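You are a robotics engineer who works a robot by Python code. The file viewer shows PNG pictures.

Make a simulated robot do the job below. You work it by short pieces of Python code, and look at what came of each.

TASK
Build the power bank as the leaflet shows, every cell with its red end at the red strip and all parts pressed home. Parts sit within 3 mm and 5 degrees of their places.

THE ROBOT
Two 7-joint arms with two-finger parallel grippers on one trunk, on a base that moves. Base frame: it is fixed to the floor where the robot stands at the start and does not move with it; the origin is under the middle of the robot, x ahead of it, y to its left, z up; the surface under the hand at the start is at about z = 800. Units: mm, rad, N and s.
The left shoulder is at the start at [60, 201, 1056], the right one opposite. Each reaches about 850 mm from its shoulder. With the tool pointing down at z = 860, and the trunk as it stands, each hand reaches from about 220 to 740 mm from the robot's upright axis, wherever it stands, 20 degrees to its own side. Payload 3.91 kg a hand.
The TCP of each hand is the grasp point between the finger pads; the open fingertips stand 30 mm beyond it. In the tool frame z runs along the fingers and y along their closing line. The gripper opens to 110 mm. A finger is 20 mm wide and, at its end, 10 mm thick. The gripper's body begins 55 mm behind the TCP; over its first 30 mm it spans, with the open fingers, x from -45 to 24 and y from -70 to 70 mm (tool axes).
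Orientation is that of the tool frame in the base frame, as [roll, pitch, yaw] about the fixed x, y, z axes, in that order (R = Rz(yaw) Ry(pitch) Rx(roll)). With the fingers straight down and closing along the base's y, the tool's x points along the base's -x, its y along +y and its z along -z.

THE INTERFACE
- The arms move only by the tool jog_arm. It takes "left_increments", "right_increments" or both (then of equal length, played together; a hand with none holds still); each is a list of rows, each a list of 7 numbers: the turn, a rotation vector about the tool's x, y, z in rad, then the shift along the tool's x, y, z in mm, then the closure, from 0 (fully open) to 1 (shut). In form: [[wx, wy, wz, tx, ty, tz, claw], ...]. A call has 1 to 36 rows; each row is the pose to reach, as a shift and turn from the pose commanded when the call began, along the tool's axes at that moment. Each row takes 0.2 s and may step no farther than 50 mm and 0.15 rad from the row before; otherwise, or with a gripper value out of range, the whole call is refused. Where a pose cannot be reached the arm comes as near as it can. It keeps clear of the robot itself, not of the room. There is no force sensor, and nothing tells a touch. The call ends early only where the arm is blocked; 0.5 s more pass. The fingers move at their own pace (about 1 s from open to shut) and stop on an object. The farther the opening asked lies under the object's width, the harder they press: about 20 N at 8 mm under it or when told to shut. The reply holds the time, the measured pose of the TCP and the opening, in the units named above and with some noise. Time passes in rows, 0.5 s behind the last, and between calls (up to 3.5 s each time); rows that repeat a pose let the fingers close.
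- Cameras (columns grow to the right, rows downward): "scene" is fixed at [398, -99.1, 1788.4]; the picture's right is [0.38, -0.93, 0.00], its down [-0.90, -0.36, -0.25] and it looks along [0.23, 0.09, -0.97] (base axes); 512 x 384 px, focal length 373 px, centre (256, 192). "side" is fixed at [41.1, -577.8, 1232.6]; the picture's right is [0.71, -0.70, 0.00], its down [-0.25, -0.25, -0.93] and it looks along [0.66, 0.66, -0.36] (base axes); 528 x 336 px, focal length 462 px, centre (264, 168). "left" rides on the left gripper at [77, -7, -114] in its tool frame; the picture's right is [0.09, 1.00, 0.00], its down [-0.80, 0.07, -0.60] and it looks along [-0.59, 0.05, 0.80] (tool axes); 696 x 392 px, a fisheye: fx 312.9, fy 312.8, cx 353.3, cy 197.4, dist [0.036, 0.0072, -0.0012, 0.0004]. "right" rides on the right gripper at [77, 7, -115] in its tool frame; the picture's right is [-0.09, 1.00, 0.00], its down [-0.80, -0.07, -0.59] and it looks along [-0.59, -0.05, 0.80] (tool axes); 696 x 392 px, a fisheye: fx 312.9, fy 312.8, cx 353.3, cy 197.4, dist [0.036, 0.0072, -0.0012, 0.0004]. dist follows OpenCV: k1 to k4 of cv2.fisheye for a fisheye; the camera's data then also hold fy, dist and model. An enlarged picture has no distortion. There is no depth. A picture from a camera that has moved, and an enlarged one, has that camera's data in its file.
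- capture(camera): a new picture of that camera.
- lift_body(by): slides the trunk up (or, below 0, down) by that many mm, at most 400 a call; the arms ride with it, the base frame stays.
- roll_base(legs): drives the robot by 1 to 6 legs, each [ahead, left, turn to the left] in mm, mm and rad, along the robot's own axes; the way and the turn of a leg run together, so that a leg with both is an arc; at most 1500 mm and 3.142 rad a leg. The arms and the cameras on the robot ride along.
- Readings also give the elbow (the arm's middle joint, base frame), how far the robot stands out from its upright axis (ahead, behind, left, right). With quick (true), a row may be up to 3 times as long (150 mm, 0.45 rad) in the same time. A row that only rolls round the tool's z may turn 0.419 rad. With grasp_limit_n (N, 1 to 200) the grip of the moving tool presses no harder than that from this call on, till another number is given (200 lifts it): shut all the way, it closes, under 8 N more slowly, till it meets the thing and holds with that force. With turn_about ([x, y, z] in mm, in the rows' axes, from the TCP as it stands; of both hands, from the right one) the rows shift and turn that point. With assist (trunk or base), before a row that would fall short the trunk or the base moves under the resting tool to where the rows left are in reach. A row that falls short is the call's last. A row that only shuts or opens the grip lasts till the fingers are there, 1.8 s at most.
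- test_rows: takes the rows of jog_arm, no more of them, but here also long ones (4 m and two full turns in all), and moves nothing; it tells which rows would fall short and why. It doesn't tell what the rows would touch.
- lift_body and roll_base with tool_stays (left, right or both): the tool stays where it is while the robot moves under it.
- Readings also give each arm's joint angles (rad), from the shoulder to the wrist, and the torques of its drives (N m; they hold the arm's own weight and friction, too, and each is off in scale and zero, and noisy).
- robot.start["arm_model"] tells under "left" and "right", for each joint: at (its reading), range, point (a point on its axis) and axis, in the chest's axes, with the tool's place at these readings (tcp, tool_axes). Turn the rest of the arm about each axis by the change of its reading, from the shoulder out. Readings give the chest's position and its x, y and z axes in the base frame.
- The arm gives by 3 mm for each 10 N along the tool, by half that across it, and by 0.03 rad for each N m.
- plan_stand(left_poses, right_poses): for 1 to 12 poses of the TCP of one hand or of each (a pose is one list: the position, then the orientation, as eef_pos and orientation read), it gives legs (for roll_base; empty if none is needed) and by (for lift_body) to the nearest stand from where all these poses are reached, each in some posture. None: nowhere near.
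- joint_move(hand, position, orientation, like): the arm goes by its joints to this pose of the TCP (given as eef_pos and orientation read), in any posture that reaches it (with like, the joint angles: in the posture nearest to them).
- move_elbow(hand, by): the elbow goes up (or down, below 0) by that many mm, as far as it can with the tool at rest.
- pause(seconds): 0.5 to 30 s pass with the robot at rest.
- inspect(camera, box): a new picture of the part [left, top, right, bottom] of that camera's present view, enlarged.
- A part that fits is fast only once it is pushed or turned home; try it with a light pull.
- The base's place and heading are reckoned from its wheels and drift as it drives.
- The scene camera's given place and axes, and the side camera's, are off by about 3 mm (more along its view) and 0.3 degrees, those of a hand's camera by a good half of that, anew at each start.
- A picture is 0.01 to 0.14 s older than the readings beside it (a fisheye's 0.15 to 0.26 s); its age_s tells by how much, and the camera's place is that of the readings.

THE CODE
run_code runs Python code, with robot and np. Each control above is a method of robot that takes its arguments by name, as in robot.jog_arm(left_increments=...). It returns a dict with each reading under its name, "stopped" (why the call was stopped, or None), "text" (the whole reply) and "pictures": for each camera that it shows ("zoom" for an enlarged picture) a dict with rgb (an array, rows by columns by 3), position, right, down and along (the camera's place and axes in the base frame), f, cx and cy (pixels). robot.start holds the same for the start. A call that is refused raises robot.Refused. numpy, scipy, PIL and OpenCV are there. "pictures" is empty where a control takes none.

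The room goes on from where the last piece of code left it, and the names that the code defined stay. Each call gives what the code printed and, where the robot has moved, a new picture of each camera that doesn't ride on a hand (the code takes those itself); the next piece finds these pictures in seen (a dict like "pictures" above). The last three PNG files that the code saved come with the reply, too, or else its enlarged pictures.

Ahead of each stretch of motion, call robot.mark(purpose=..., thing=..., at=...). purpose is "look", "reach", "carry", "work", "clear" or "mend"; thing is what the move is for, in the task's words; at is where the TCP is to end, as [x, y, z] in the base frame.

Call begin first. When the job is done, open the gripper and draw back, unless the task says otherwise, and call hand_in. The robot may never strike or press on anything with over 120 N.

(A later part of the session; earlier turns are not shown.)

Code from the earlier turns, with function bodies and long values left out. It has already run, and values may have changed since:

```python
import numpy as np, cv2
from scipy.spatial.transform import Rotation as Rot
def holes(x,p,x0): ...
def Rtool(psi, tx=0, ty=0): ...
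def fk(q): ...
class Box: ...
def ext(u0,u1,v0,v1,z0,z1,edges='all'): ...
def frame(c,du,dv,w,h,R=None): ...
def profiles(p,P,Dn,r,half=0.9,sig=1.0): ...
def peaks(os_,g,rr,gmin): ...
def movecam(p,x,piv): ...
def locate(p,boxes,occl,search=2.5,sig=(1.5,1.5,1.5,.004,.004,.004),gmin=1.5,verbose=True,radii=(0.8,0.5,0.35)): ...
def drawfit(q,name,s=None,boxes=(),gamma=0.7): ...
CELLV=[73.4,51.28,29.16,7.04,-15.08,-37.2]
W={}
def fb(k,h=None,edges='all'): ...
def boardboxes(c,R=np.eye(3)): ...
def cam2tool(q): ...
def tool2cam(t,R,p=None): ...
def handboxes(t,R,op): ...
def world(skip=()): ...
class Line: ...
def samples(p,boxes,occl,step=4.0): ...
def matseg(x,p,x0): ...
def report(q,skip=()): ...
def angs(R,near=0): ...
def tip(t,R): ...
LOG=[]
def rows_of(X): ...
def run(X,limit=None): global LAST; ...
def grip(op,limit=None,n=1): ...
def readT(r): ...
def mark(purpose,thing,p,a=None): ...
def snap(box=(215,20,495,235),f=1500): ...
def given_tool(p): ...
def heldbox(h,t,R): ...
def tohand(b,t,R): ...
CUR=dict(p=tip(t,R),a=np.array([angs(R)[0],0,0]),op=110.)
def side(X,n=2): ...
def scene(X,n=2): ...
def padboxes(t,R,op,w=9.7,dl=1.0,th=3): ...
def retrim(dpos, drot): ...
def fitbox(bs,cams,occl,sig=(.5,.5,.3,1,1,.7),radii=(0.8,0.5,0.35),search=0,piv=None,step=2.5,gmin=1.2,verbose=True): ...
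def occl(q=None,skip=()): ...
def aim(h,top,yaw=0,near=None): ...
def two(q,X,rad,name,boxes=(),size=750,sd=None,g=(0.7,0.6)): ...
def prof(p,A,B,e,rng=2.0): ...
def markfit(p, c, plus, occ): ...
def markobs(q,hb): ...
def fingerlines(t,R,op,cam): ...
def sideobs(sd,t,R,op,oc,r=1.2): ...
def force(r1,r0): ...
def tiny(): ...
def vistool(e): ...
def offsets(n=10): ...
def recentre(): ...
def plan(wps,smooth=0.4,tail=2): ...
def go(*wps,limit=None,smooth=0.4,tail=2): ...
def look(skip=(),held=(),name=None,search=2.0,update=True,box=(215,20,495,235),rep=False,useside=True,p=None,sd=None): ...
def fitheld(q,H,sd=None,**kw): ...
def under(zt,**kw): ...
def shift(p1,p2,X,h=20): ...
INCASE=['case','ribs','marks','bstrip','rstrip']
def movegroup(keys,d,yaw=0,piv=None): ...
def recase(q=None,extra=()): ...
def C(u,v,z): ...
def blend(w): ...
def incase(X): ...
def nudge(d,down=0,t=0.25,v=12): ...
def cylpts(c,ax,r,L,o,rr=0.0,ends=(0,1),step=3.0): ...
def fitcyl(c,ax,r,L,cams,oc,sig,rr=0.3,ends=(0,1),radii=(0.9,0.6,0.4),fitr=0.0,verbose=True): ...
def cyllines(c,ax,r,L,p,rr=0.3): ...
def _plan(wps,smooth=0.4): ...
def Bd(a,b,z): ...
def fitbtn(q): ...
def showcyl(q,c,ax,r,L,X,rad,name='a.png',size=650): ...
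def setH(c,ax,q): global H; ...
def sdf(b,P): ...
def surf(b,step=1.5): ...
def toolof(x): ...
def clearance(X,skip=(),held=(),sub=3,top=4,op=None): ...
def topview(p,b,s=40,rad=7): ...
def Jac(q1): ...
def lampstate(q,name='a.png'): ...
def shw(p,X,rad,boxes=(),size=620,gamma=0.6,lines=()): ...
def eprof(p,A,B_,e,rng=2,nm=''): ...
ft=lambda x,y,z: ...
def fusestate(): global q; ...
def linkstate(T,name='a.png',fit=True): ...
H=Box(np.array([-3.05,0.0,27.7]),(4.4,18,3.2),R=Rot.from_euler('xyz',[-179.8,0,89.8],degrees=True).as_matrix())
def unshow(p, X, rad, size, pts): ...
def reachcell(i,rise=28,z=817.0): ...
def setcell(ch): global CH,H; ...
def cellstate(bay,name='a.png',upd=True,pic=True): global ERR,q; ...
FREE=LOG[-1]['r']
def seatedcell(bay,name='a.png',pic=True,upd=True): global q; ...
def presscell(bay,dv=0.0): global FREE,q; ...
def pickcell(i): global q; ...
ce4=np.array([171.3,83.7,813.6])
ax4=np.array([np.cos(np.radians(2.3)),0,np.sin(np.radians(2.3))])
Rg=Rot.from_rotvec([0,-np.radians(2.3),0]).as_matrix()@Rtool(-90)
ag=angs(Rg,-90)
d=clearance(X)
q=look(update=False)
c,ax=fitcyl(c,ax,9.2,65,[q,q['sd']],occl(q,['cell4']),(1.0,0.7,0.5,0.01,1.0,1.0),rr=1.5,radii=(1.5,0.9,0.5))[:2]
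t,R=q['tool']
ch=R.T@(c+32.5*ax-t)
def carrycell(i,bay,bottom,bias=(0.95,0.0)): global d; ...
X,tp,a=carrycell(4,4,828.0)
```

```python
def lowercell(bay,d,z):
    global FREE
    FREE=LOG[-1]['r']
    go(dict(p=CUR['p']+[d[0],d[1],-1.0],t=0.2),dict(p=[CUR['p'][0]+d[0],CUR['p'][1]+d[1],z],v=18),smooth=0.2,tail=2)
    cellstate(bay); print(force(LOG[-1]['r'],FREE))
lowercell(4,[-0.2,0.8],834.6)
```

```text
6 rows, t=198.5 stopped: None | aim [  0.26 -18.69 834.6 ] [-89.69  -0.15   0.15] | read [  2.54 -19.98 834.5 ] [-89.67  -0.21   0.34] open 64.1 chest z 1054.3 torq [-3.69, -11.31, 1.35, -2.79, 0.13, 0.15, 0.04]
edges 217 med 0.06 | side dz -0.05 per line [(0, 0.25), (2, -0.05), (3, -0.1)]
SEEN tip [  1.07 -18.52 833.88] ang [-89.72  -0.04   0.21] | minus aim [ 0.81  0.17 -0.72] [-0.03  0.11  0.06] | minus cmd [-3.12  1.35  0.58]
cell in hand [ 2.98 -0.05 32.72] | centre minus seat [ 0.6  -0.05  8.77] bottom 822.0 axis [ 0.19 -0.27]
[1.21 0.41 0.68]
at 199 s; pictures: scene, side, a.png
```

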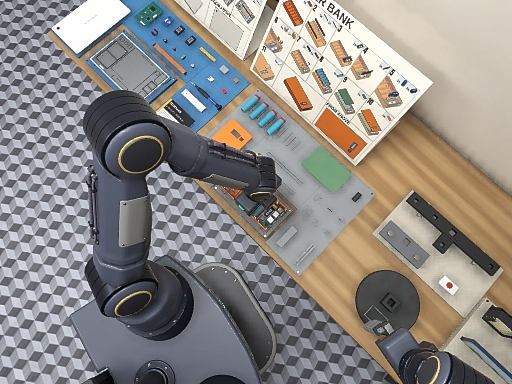

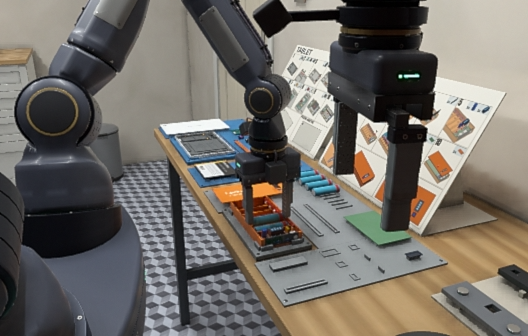

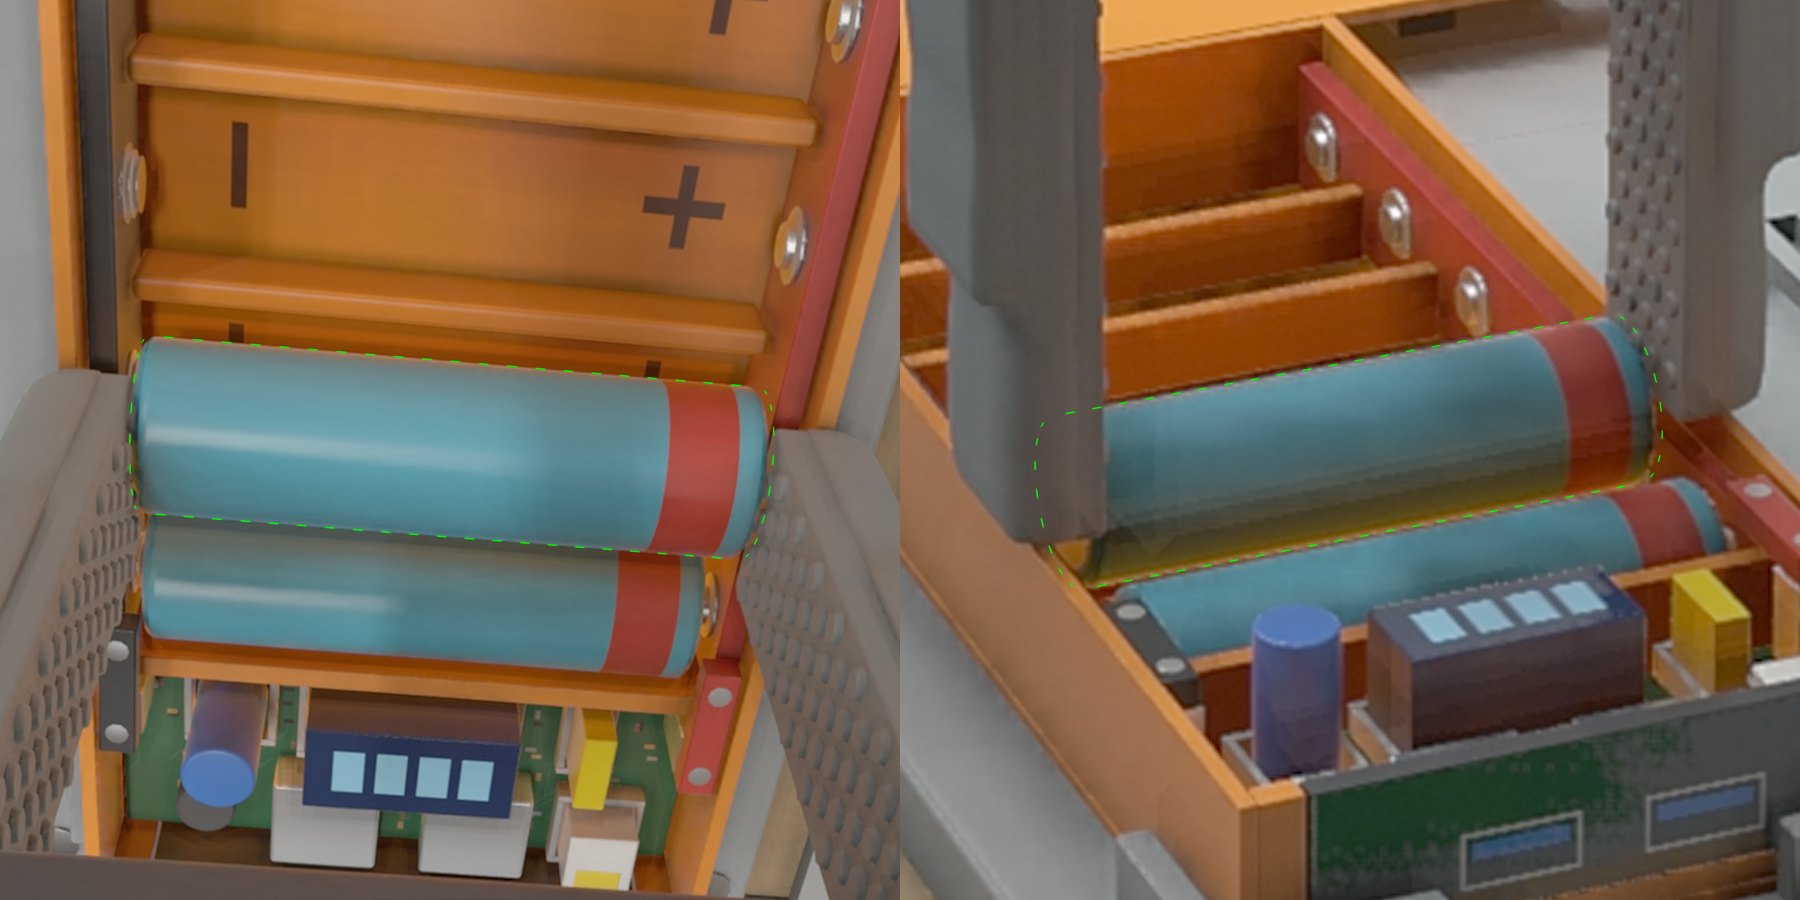

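```python
def releasecell(bay,pic=True):
    x0=np.r_[CUR['p'],CUR['a'],70.0]; x1=x0.copy(); x1[2]+=1.8
    run(np.array([x0,x1,x1]))
    ce=seatedcell(bay,pic=pic)
    return ce-C(0,CELLV[bay],822.4)
def presscell(bay,dv=0.0):
    global FREE,q
    T=C(0,CELLV[bay],831.5)
    W['cellS%d'%bay]=[Box(T,(65,18.4,18.4),edges=None)]; INCASE.append('cellS%d'%bay)
    FREE=LOG[-1]['r']
    mark('work','cell',[T[0],T[1]+dv,831.4],CUR['a'])
    CUR['op']=3
    X=plan([dict(p=[T[0],T[1]+dv,835.0],t=0.6),dict(p=[T[0],T[1]+dv,833.3],t=0.6),dict(p=[T[0],T[1]+dv,821.6],v=24)],smooth=0.2,tail=2); X[:,6]=3
    run(X,limit=200)
    q=under(831.2,search=1.5)
    two(q,C(0,CELLV[bay],828),48,'b.png')
e=releasecell(4)
assert np.abs(e).max()<1.3
presscell(4)
```

```text
3 rows, t=199.7 stopped: None | aim [  1.07 -18.52 835.68] [-89.72  -0.04   0.21] | read [  3.22 -20.21 835.4 ] [-89.67  -0.09   0.34] open 69.9 chest z 1054.2 torq [-4.27, -12.48, 1.57, -3.71, 0.05, 0.09, 0.03]
edges 227 med 0.07 | side dz 1.00 per line [(0, 0.95), (1, 1.0), (2, 0.45), (3, 0.75)]
SEEN tip [  0.95 -18.84 833.98] ang [-89.74   0.25   0.2 ] | minus aim [-0.13 -0.32 -1.7 ] [-0.02  0.29 -0.01] | minus cmd [-3.23  1.03 -1.12]
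cell centre minus seat [-0.37 -0.21 -0.19] axis [ 0.36 -0.09]
12 rows, t=203.1 stopped: None | aim [  0.41 -15.48 821.6 ] [-89.74   0.25   0.2 ] | read [  2.72 -16.61 831.5 ] [-89.73  -0.21   0.23] open 2.8 chest z 1055.5 torq [-2.01, -4.28, 0.5, -0.56, 0.26, -0.64, -0.02]
edges 229 med 0.07 | side dz -0.35 per line [(0, -0.2), (1, -0.3), (2, -0.35), (3, -0.55)]
SEEN tip [  0.61 -14.58 831.58] ang [-89.74   0.07   0.17] | minus aim [0.2  0.9  0.38] [-0.   -0.18 -0.03] | minus cmd [-3.16  1.95  8.87]
force [-1.87  2.65 26.48]
at 203 s; pictures: scene, side, a.png, b.png
```

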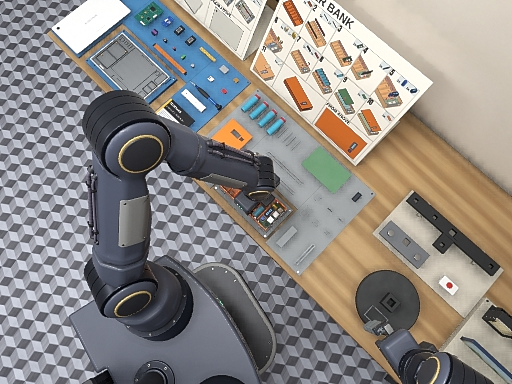

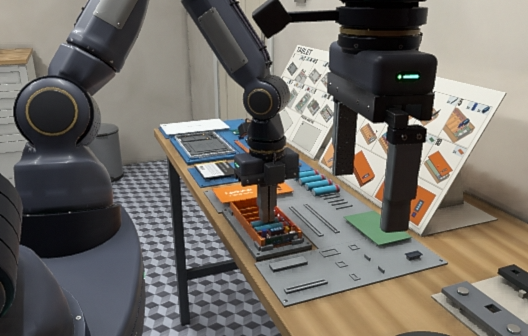

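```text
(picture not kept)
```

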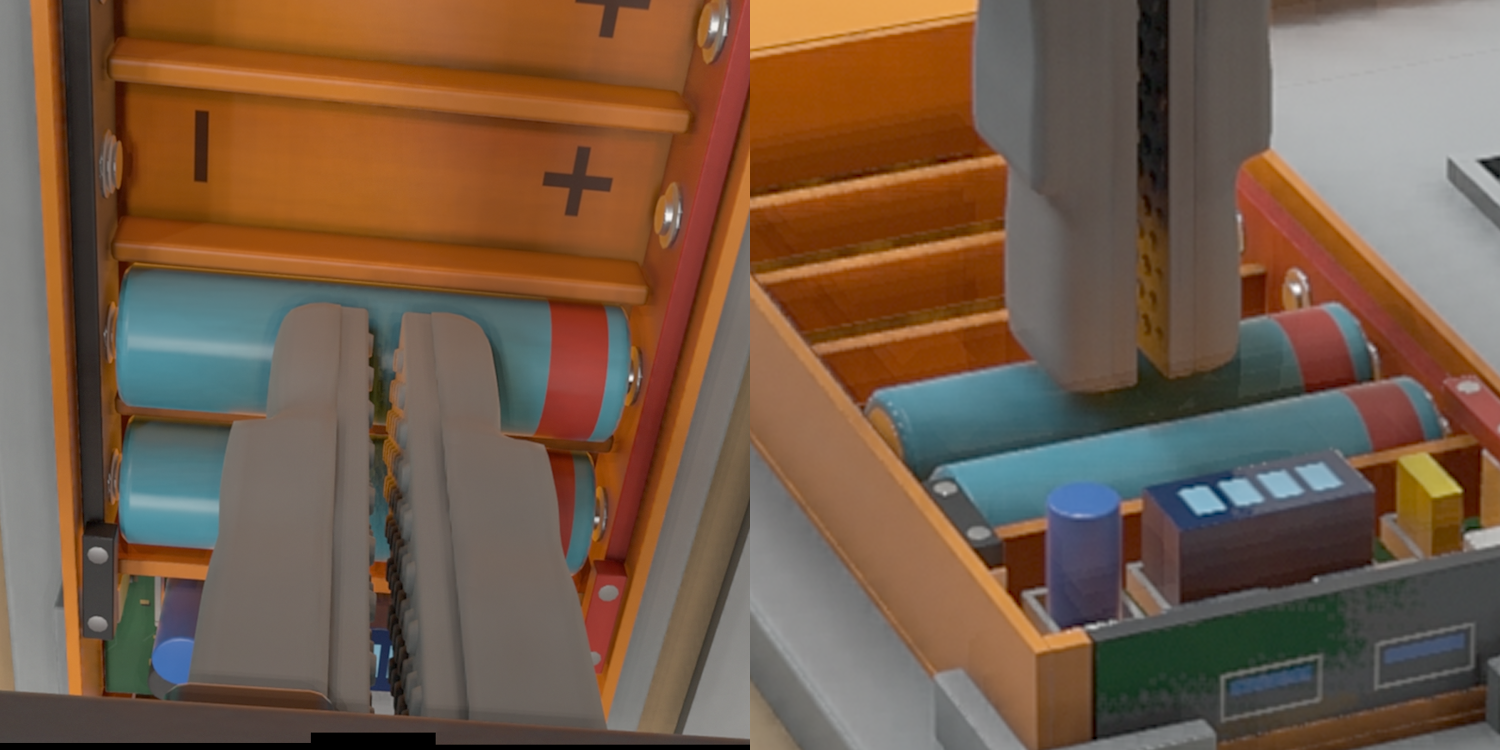

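```python
def pickcell(i,z=815.0):
    global q
    recentre()
    X,cp=reachcell(i,z=z); X[1:,6]=80
    d=clearance(X[2:]); assert d>2.5
    mark('reach','cell',[cp[0],cp[1],z],[-90,0,0])
    run(X,limit=16)
    assert CUR['opm']>76 and LOG[-1]['r']['stopped'] is None
    rd=tip(*LOG[-1]['read'])+[-1.8,1.2,-0.9]; print('by reading, tip minus cell top',rd-cp)
    def meas():
        global q
        q=look(update=False)
        c,ax=fitcyl(cp+[-32.5,0,-9.2],np.array([1.,0,0]),9.2,65,[q,q['sd']],occl(q,['cell%d'%i]),(1.0,0.7,0.1,0.01,0.2,1.0),rr=1.5,radii=(1.5,0.9,0.5))[:2]
        showcyl(q,c,ax,9.2,65,cp,48,size=700)
        t,R=q['tool']; ch=R.T@(c+32.5*ax-t); print('centre in hand',ch, np.degrees(R.T@ax)[[0,2]]); return ch
    ch=meas()
    assert np.abs((rd-cp)[:2]).max()<3 and -8<(rd-cp)[2]<-4.3 and ch[2]<34.4
    grip(0,limit=16)
    ch=meas()
    setcell([ch[0],0,ch[2]+0.3])
pickcell(3)
```

```text
clearance: [(('hand', 'cell3', 0), 7.4, 9), (('hand', 'case', 1), 12.9, 0), (('hand', 'case', 0), 13.9, 0), (('hand', 'cellS4', 0), 14.9, 0)]
15 rows, t=206.4 stopped: None | aim [195.2 101.6 815. ] [-90.   0.   0.] | read [197.23 101.28 816.8 ] [-90.3   -0.26   0.29] open 79.4 chest z 1055.8 torq [-5.82, -19.03, 1.81, -5.76, 0.04, 0.05, 0.05]
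by reading, tip minus cell top [ 0.23  0.88 -5.2 ]
edges 21 med 0.01 | side dz 0.50 per line [(0, 1.0), (1, 0.5), (2, 0.85), (3, 0.3)]
SEEN tip [195.34 101.65 815.92] ang [-90.22  -0.07   0.03] | minus aim [0.14 0.05 0.92] [-0.22 -0.07  0.03] | minus cmd [-3.55  2.08 -0.31]
cyl n [51, 33] med 0.07 moved [-0.15 -1.1   0.47 -0.   -0.55  0.   -0.  ] -> end0 [162.55 100.5  812.37] end1 [227.55 100.5  813.  ]
centre in hand [-1.15 -0.28 33.24] [ 0.22 -0.48]
1 rows, t=207.6 stopped: None | aim [195.2 101.6 815. ] [-90.   0.   0.] | read [197.03  99.21 817.2 ] [-90.3   -0.15   0.17] open 64.1 chest z 1055.8 torq [-5.87, -18.97, 1.84, -6.0, -0.01, 0.1, 0.03]
edges 22 med 0.00 | side dz 0.55 per line [(0, 0.0), (2, 0.05), (3, 0.6)]
SEEN tip [195.21 102.4  816.15] ang [-90.25  -0.07   0.06] | minus aim [0.01 0.8  1.15] [-0.25 -0.07  0.06] | minus cmd [-3.68  2.83 -0.08]
cyl n [42, 34] med 0.03 moved [ 0.15  0.33  0.01  0.   -0.05 -0.26 -0.  ] -> end0 [162.85 101.93 811.91] end1 [227.85 101.64 811.97]
centre in hand [-0.62  0.15 34.21] [-0.01  0.02]
at 208 s; pictures: scene, side, a.png
```

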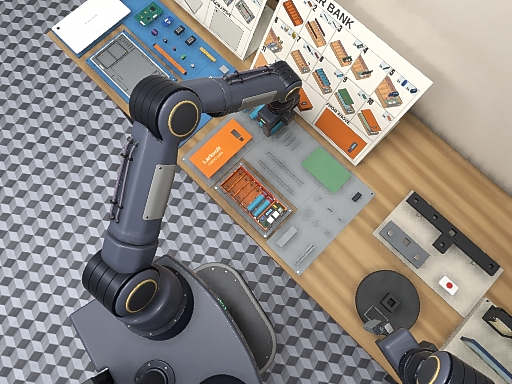

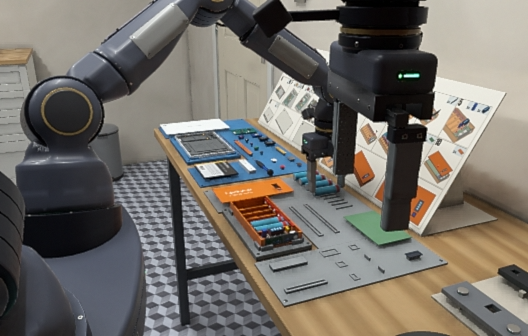

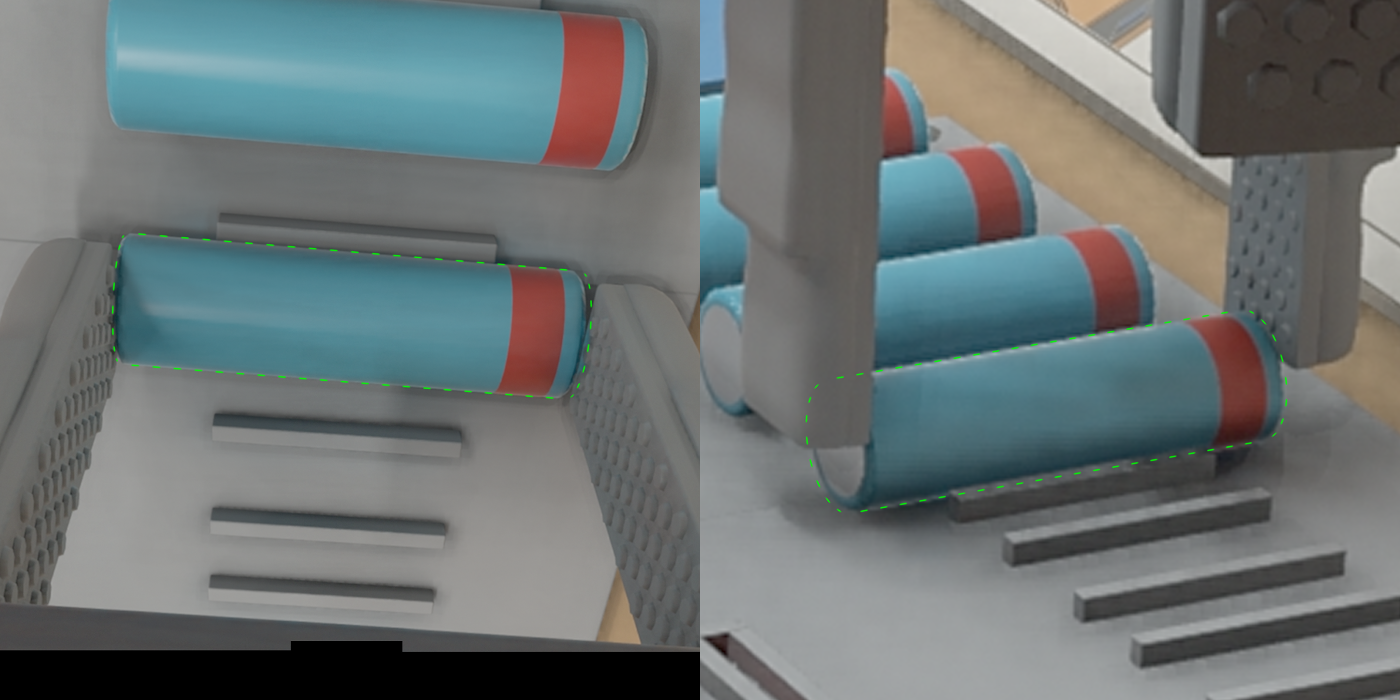

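```python
recase()
X,tp,a=carrycell(3,3,828.0,bias=(0.5,0.8)); assert d>1.0
mark('carry','cell',[tp[0],tp[1],833.8],a)
run(X); assert CUR['opm']>62
cellstate(3)
```

```text
case at [ 0.23 -0.54] yaw 0.01 moved [-0.18 -0.14]
clearance: [(('held', 'rstrip', 0), 1.8, 9), (('held', 'bstrip', 0), 2.9, 9), (('held', 'cellS4', 0), 4.5, 9), (('held', 'case', 0), 4.5, 8)]
14 [  0.73   7.92 841.71]
14 rows, t=210.5 stopped: None | aim [  0.73   7.92 841.71] [-89.99   0.     0.  ] | read [  2.17   6.89 841.5 ] [-90.3   -0.15   0.17] open 64.1 chest z 1055.8 torq [-3.21, -11.58, 1.66, -3.45, 0.03, -0.03, -0.05]
edges 165 med 0.08 | side dz -1.40 per line [(0, -0.2), (2, -0.55), (3, -1.45)]
SEEN tip [ -0.09   7.61 841.43] ang [-90.31   0.13  -0.13] | minus aim [-0.82 -0.31 -0.28] [-0.32  0.13 -0.13] | minus cmd [-3.82  0.67  0.36]
cell in hand [-0.8  -0.08 34.64] | centre minus seat [-0.42  0.3  14.39] bottom 827.6 axis [-0.28 -0.09]
at 211 s; pictures: scene, side, a.png
```

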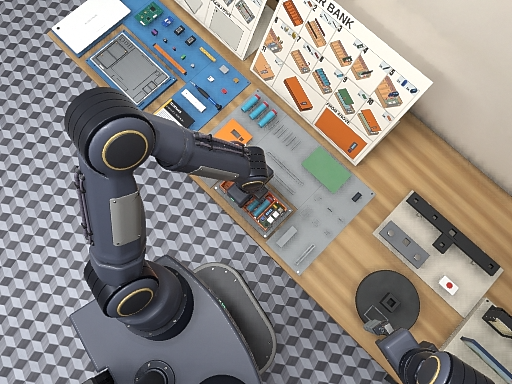

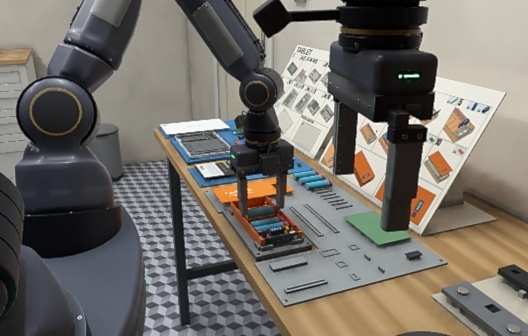

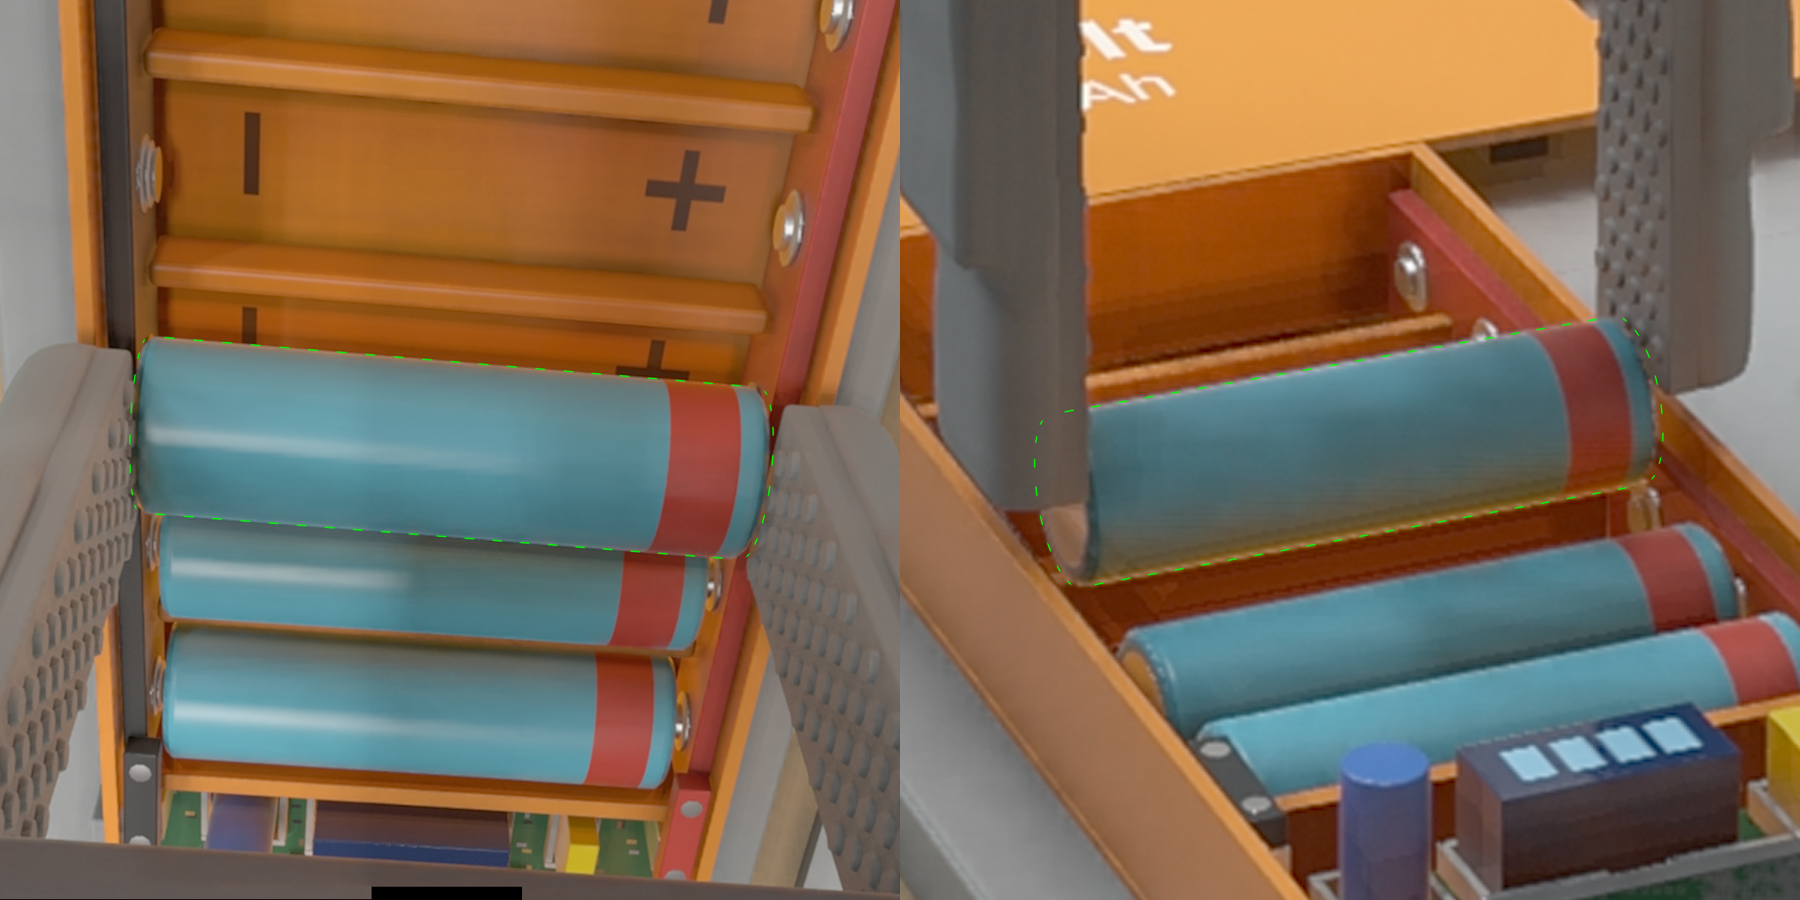

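```python
def finishcell(bay,d,z=834.3,dv=0.0):
    lowercell(bay,d,z)
    f=force(LOG[-1]['r'],FREE)
    assert abs(ERR[0])<0.9 and abs(ERR[1])<1.2 and CUR['p'][2]<835.6, 'not centred'
    e=releasecell(bay,pic=False)
    assert np.abs(e).max()<1.3, 'not seated'
    presscell(bay,dv)
finishcell(3,[-0.05,-0.4])
```

```text
6 rows, t=211.8 stopped: None | aim [ -0.14   7.21 834.3 ] [-90.31   0.13  -0.13] | read [  2.93   6.03 835.9 ] [-90.3    0.09   0.11] open 64.1 chest z 1055.8 torq [-3.62, -12.65, 1.45, -4.09, 0.03, 0.02, -0.01]
edges 145 med 0.08 | side dz -0.30 per line [(0, 0.0), (2, -0.35), (3, -0.3)]
SEEN tip [  0.77   8.26 835.19] ang [-90.32   0.18  -0.07] | minus aim [0.91 1.05 0.89] [-0.01  0.05  0.07] | minus cmd [-2.96  1.71  1.26]
cell in hand [-0.65 -0.04 34.35] | centre minus seat [0.48 1.11 8.44] bottom 821.6 axis [-0.33 -0.2 ]
[-0.16 -0.73 -3.13]
3 rows, t=213.1 stopped: None | aim [  0.77   8.26 836.99] [-90.32   0.18  -0.07] | read [  3.12   7.05 838.3 ] [-90.24  -0.38  -0.17] open 70.2 chest z 1055.8 torq [-3.79, -12.06, 1.78, -3.36, 0.07, 0.07, 0.01]
edges 163 med 0.08 | side dz 0.25 per line [(0, 0.55), (1, 0.25), (2, 0.35), (3, 0.0)]
SEEN tip [  1.15   8.17 836.08] ang [-90.23  -0.16  -0.34] | minus aim [ 0.39 -0.1  -0.92] [ 0.08 -0.33 -0.27] | minus cmd [-2.56  1.61  0.34]
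cell centre minus seat [-0.19 -0.39 -0.1 ] axis [-0.03 -0.08]
12 rows, t=216.7 stopped: None | aim [  0.23   6.5  821.6 ] [-90.23  -0.16  -0.34] | read [  1.2    4.98 831.8 ] [-90.3   -0.09   0.17] open 3.3 chest z 1056.8 torq [-2.15, -3.48, 0.79, -1.13, 0.34, -1.09, 0.0]
edges 205 med 0.08 | side dz -0.25 per line [(0, -0.4), (1, -0.2), (2, -0.5), (3, 0.05)]
SEEN tip [ -0.77   6.78 831.63] ang [-90.24  -0.04  -0.05] | minus aim [-1.    0.28  0.43] [-0.01  0.12  0.29] | minus cmd [-3.59  1.81 10.38]
force [-4.46  3.23 28.89]
at 217 s; pictures: scene, side, a.png, b.png
```

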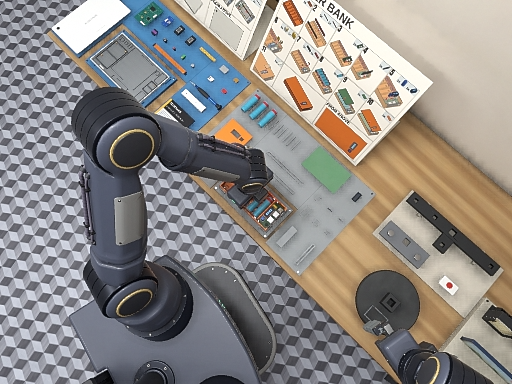

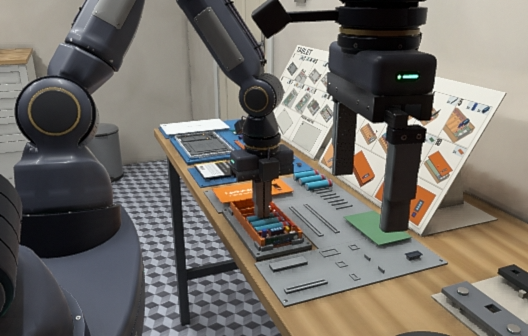

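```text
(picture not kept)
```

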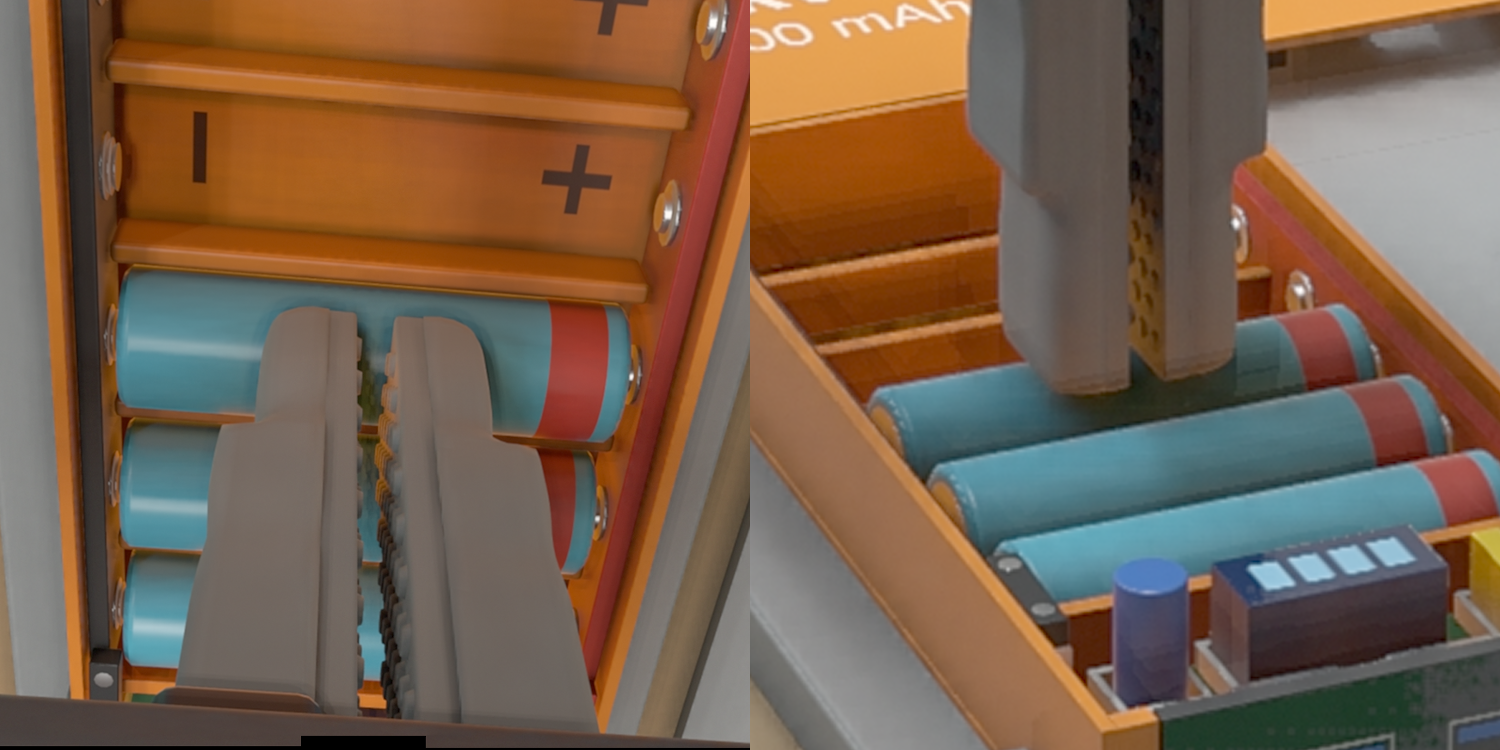

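```python
pickcell(2,z=814.4)
```

```text
clearance: [(('hand', 'cell2', 0), 7.4, 9), (('hand', 'case', 1), 12.6, 0), (('hand', 'case', 0), 13.5, 0), (('hand', 'cellS3', 0), 14.6, 0)]
15 rows, t=219.9 stopped: None | aim [195.4 136.1 814.4] [-90.   0.   0.] | read [198.26 135.24 814.2 ] [-90.19  -0.09   0.06] open 80.4 chest z 1054.9 torq [-5.88, -19.11, 1.86, -5.8, 0.02, 0.08, 0.08]
by reading, tip minus cell top [ 1.06  0.34 -7.8 ]
edges 28 med 0.01 | side dz 0.40 per line [(0, 1.0), (1, 0.4), (2, 0.95), (3, 0.4)]
SEEN tip [195.32 135.69 814.13] ang [-90.19  -0.02  -0.15] | minus aim [-0.08 -0.41 -0.27] [-0.19 -0.02 -0.15] | minus cmd [-3.68  1.3  -0.66]
cyl n [38, 41] med 0.09 moved [-0.31 -0.52  0.21 -0.    0.01  0.08  0.  ] -> end0 [162.59 135.58 812.11] end1 [227.59 135.68 812.1 ]
centre in hand [-0.05 -0.23 32.03] [0.28 0.03]
1 rows, t=221.2 stopped: None | aim [195.4 136.1 814.4] [-90.   0.   0.] | read [198.2 134.7 814.3] [-90.3    0.03   0.06] open 64.6 chest z 1054.9 torq [-5.57, -19.01, 1.94, -5.6, 0.11, 0.11, 0.03]
edges 31 med 0.00 | side dz 0.40 per line [(0, 0.3), (2, 0.3), (3, 0.65)]
SEEN tip [195.19 136.88 814.23] ang [-90.23  -0.04  -0.11] | minus aim [-0.21  0.78 -0.17] [-0.23 -0.04 -0.11] | minus cmd [-3.81  2.49 -0.56]
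cyl n [42, 43] med 0.04 moved [-0.57 -0.09  0.11 -0.    0.05 -0.02 -0.  ] -> end0 [162.33 136.01 812.01] end1 [227.33 135.99 811.95]
centre in hand [-0.88 -0.35 32.25] [0.2 0.1]
at 221 s; pictures: scene, side, a.png
```

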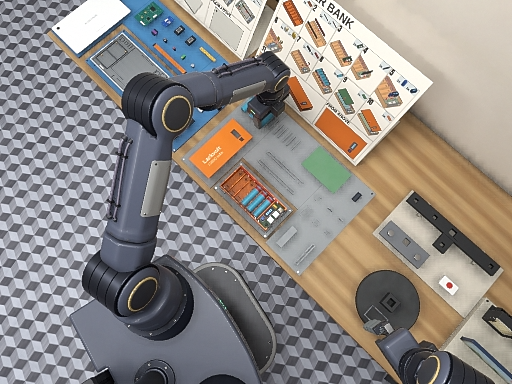

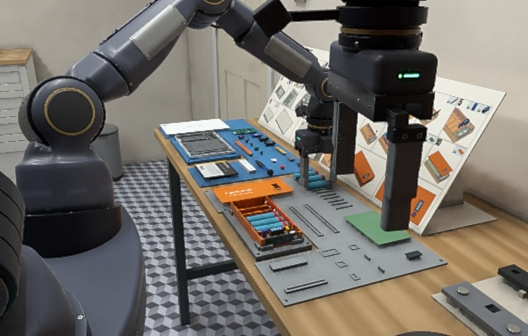

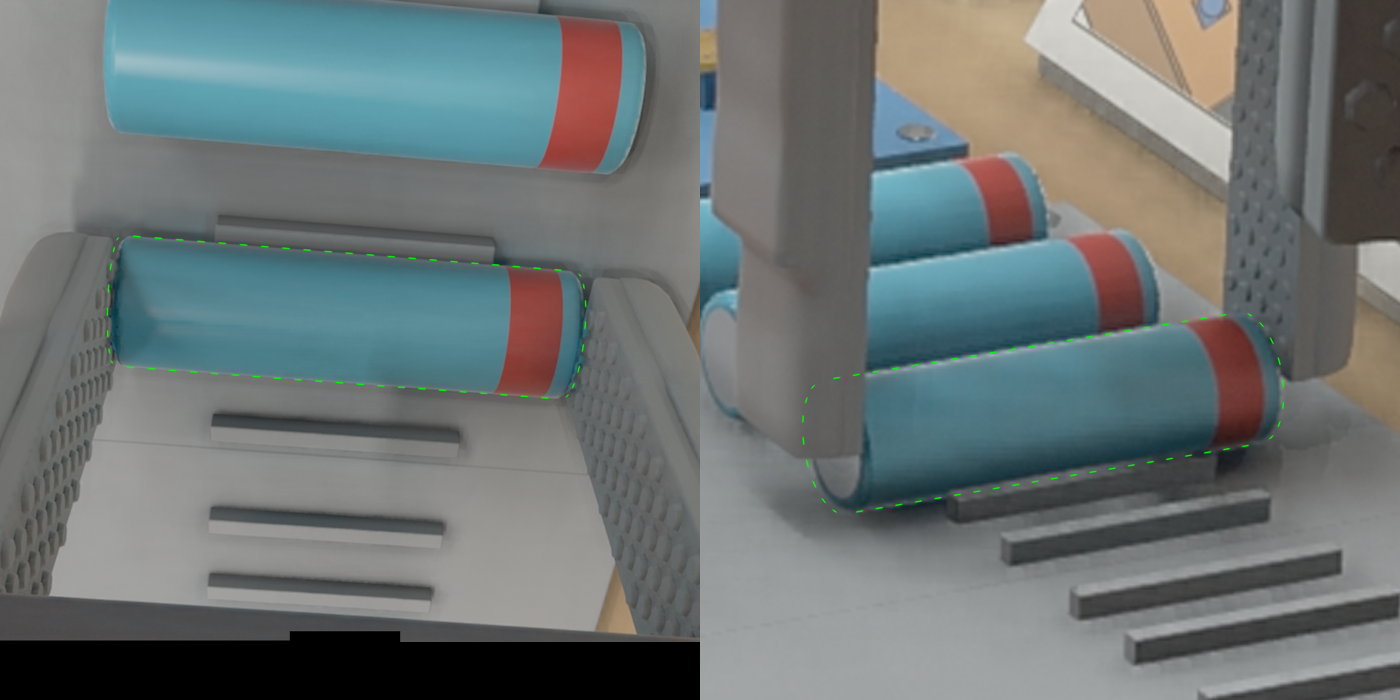

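```python
recase()
X,tp,a=carrycell(2,2,828.0,bias=(0.3,0.3)); assert d>1.0
mark('carry','cell',[tp[0],tp[1],833.8],a)
run(X); assert CUR['opm']>62
cellstate(2)
```

```text
case at [ 0.4  -0.55] yaw 0.01 moved [ 0.17 -0.01]
clearance: [(('held', 'rstrip', 0), 2.0, 9), (('held', 'bstrip', 0), 2.6, 9), (('held', 'cellS3', 0), 4.0, 9), (('held', 'case', 0), 4.8, 8)]
14 [  0.7   29.79 839.75]
14 rows, t=224.1 stopped: None | aim [  0.7   29.79 839.75] [-89.99   0.     0.  ] | read [  2.36  27.17 839.8 ] [-89.84  -0.03   0.  ] open 64.5 chest z 1056.3 torq [-3.9, -11.71, 1.18, -4.02, -0.03, -0.02, 0.02]
edges 173 med 0.06 | side dz -0.50 per line [(0, -0.25), (2, -0.65), (3, -0.5)]
SEEN tip [ -0.02  29.79 840.1 ] ang [-89.77   0.24  -0.28] | minus aim [-0.72 -0.    0.35] [ 0.22  0.24 -0.28] | minus cmd [-4.34  1.67  1.26]
cell in hand [-1.18 -0.06 32.92] | centre minus seat [-0.48 -0.02 14.79] bottom 828.0 axis [ 0.35 -0.49]
at 224 s; pictures: scene, side, a.png
```

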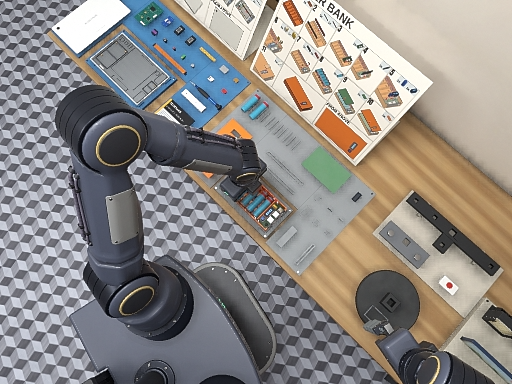

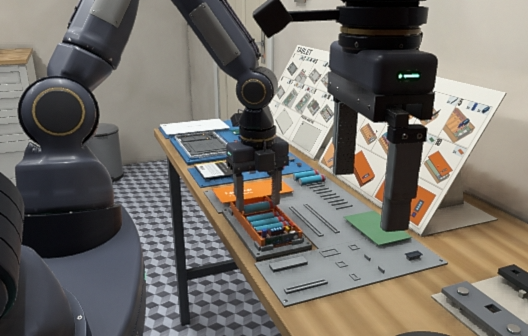

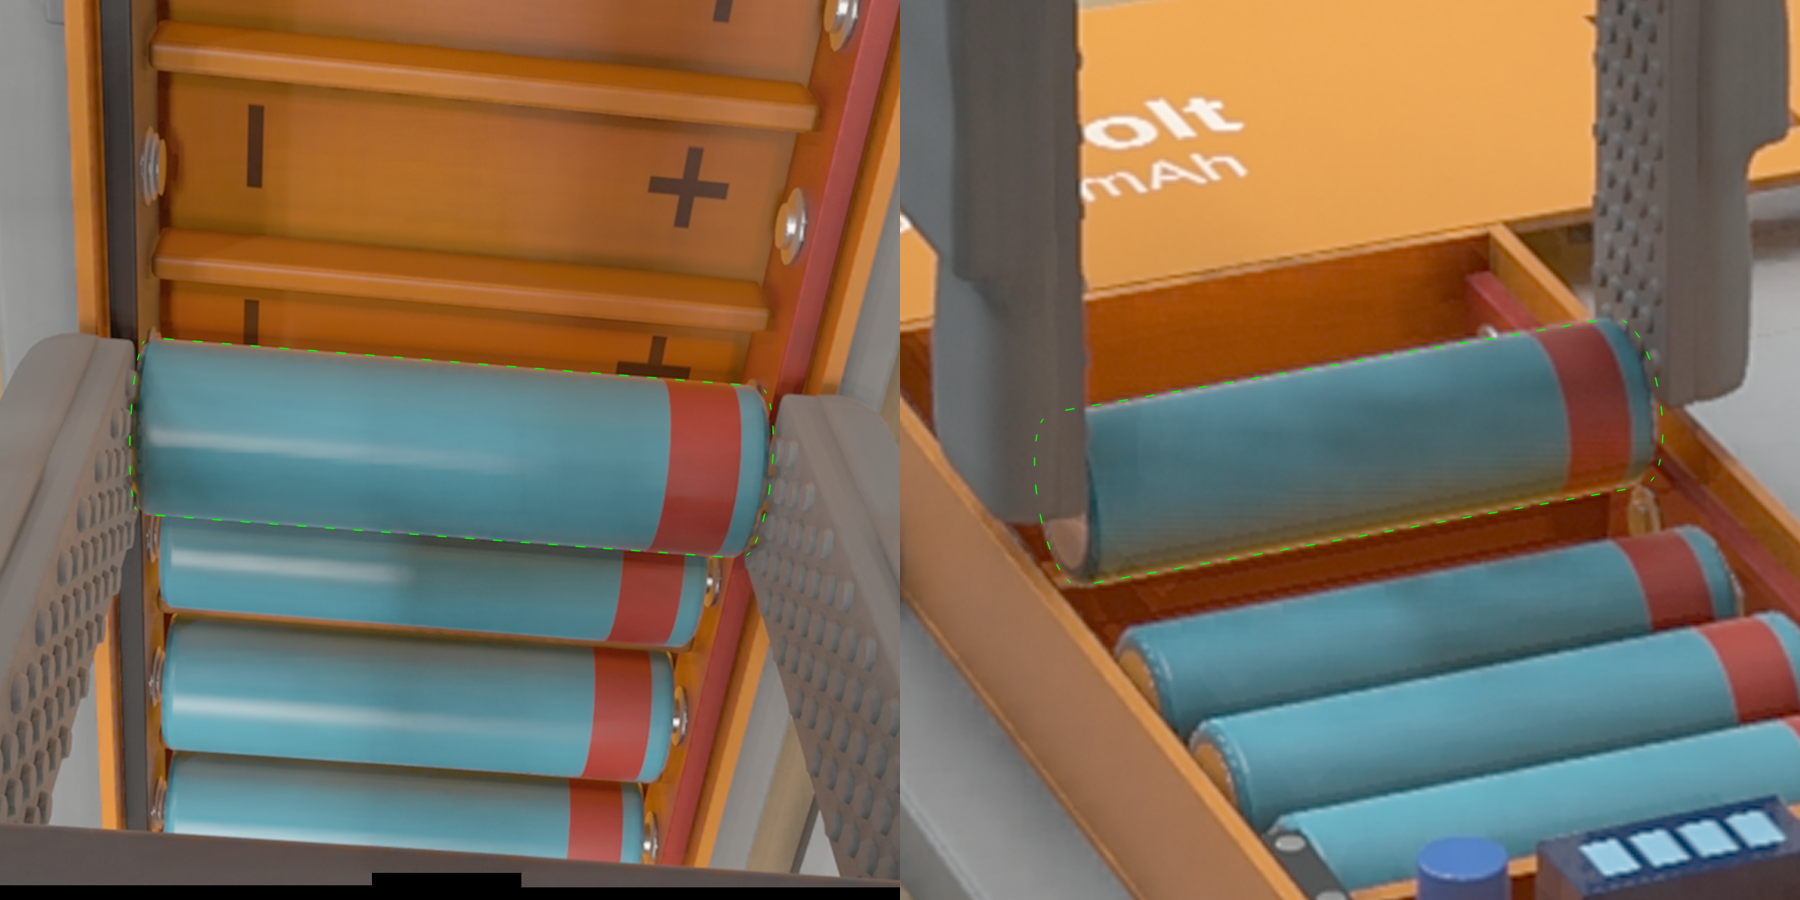

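```python
finishcell(2,[-0.2,0.0],z=834.6)
```

```text
6 rows, t=225.4 stopped: None | aim [ -0.22  29.79 834.6 ] [-89.77   0.24  -0.28] | read [  2.27  29.2  834.7 ] [-89.84  -0.03  -0.  ] open 64.5 chest z 1056.3 torq [-3.24, -11.85, 1.29, -3.46, 0.0, 0.16, 0.02]
edges 155 med 0.06 | side dz -0.45 per line [(0, -0.05), (2, -0.5), (3, -0.45)]
SEEN tip [  0.62  30.3  834.25] ang [-89.78   0.27  -0.32] | minus aim [ 0.84  0.51 -0.35] [-0.01  0.03 -0.04] | minus cmd [-3.54  2.15  0.91]
cell in hand [-1.05 -0.04 32.66] | centre minus seat [0.17 0.62 9.19] bottom 822.4 axis [ 0.55 -0.11]
[ 1.38 -0.32 -0.8 ]
3 rows, t=226.8 stopped: None | aim [  0.62  30.3  836.05] [-89.78   0.27  -0.32] | read [  1.67  29.19 835.1 ] [-89.84   0.09   0.  ] open 70.2 chest z 1056.3 torq [-2.72, -12.29, 1.67, -3.77, 0.12, 0.09, -0.06]
edges 178 med 0.07 | side dz -0.70 per line [(0, 0.1), (1, -0.4), (2, -0.65), (3, -1.4)]
SEEN tip [  0.49  29.46 834.55] ang [-89.89   0.62  -0.39] | minus aim [-0.13 -0.83 -1.5 ] [-0.11  0.34 -0.07] | minus cmd [-3.66  1.33 -0.59]
cell centre minus seat [-0.25 -0.42 -0.06] axis [ 0.16 -0.11]
12 rows, t=230.6 stopped: None | aim [  0.4   28.61 821.6 ] [-89.89   0.62  -0.39] | read [  4.38  27.44 831.6 ] [-89.73  -0.03   0.34] open 2.6 chest z 1055.6 torq [-1.92, -4.56, 0.58, -0.7, 0.27, -0.61, -0.03]
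edges 219 med 0.07 | side dz -0.60 per line [(0, -0.3), (1, -0.65), (2, -0.45), (3, -0.95)]
SEEN tip [  1.6   28.75 831.68] ang [-89.85   0.4   -0.03] | minus aim [1.2  0.14 0.48] [ 0.04 -0.22  0.36] | minus cmd [-2.64  1.37  9.5 ]
force [-1.85  3.49 24.09]
at 231 s; pictures: scene, side, a.png, b.png
```

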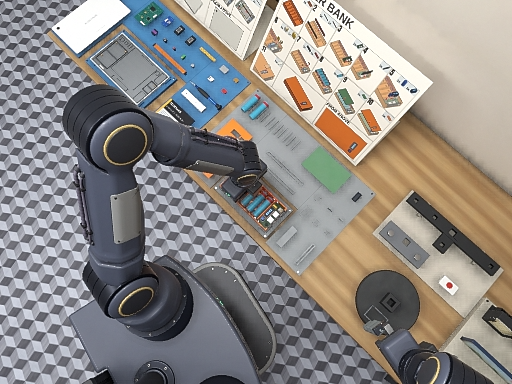

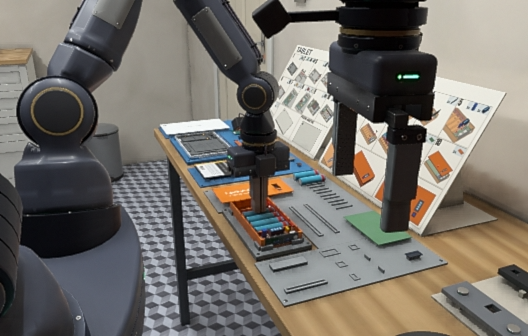

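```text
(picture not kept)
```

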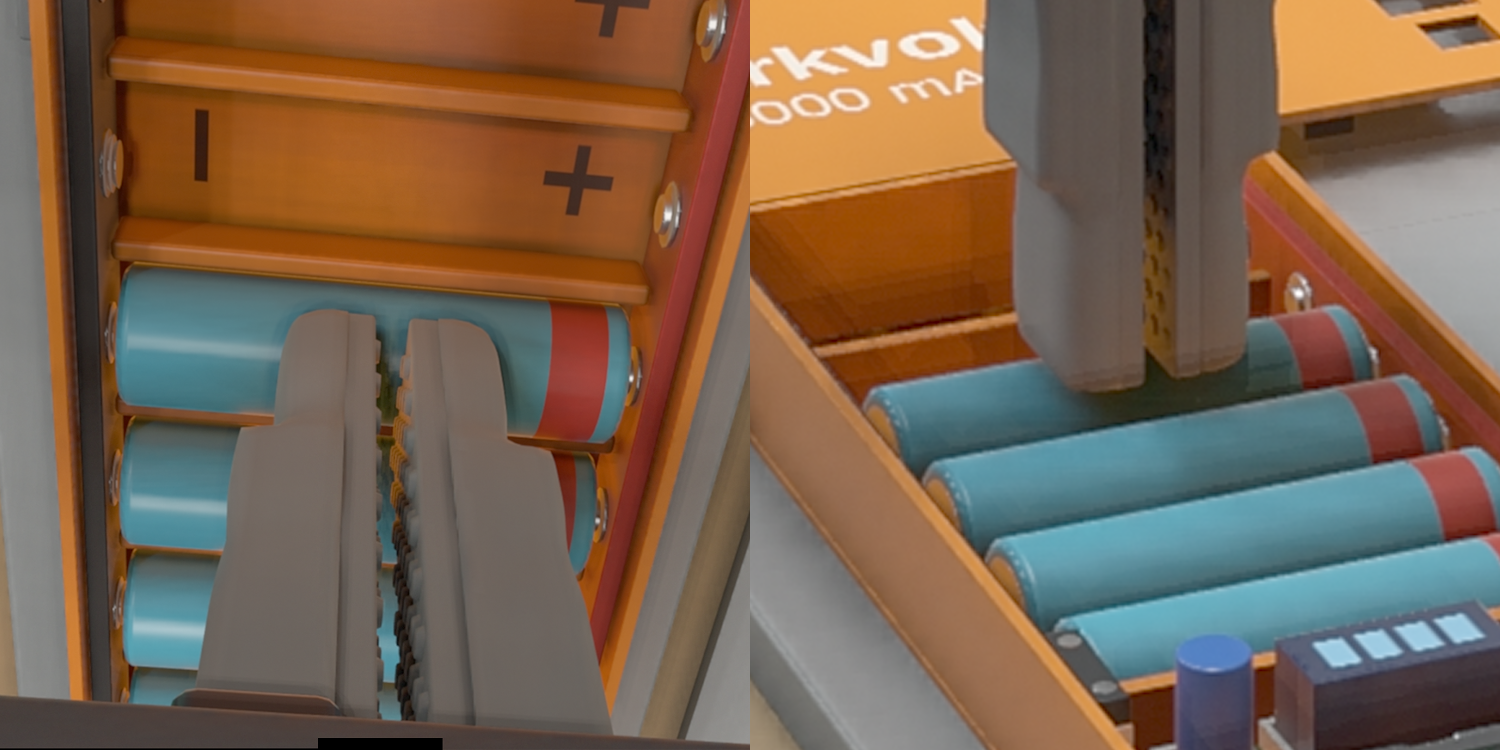

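```python
def presscell(bay,dv=0.0):
    global FREE,q
    T=C(0,CELLV[bay],831.5)
    W['cellS%d'%bay]=[Box(T,(65,18.4,18.4),edges=None)]; INCASE.append('cellS%d'%bay)
    FREE=LOG[-1]['r']
    mark('work','cell',[T[0],T[1]+dv,831.4],CUR['a'])
    CUR['op']=3
    X=plan([dict(p=[T[0],T[1]+dv,835.5],t=0.6),dict(p=[T[0],T[1]+dv,833.8],t=0.55),dict(p=[T[0],T[1]+dv,820.9],v=26)],smooth=0.2,tail=2); X[:,6]=3
    run(X,limit=200)
    q=under(831.4,search=1.5)
    two(q,C(0,CELLV[bay],828),48,'b.png')
pickcell(1,z=814.8)
```

```text
clearance: [(('hand', 'cell1', 0), 7.4, 9), (('hand', 'case', 1), 13.3, 0), (('hand', 'case', 0), 14.5, 0), (('hand', 'case', 2), 15.2, 3)]
15 rows, t=233.7 stopped: None | aim [195.4 170.  814.8] [-90.   0.   0.] | read [198.36 170.44 816.4 ] [-89.73   0.03   0.29] open 79.4 chest z 1055.5 torq [-5.16, -20.27, 1.78, -5.45, 0.05, -0.02, 0.02]
by reading, tip minus cell top [ 1.16  1.64 -5.6 ]
edges 39 med 0.01 | side dz 0.30 per line [(0, 0.05), (1, 0.2), (2, 0.4), (3, 0.5)]
SEEN tip [195.83 171.7  815.1 ] ang [-89.78  -0.21  -0.09] | minus aim [0.43 1.7  0.3 ] [ 0.22 -0.21 -0.09] | minus cmd [-3.14  3.19 -0.9 ]
cyl n [56, 42] med 0.05 moved [-0.25 -0.03  0.12  0.    0.13 -0.12 -0.  ] -> end0 [162.65 169.97 812.02] end1 [227.65 169.83 811.88]
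centre in hand [-1.79 -0.7  33.15] [-0.34  0.34]
1 rows, t=234.7 stopped: None | aim [195.4 170.  814.8] [-90.   0.   0.] | read [198.27 170.19 816.5 ] [-89.84   0.09   0.06] open 64.0 chest z 1055.5 torq [-5.02, -19.34, 1.72, -5.91, 0.06, 0.06, 0.01]
edges 42 med 0.00 | side dz 0.50 per line [(0, 0.25), (2, 0.4), (3, 0.5)]
SEEN tip [195.57 171.52 815.31] ang [-89.78  -0.11  -0.01] | minus aim [0.17 1.52 0.51] [ 0.22 -0.11 -0.01] | minus cmd [-3.4   3.01 -0.68]
cyl n [41, 36] med 0.05 moved [-0.11 -0.3   0.12  0.   -0.01  0.13 -0.  ] -> end0 [162.79 169.7  812.02] end1 [227.79 169.84 812.03]
centre in hand [-1.75 -0.29 33.29] [-0.09  0.1 ]
at 235 s; pictures: scene, side, a.png
```

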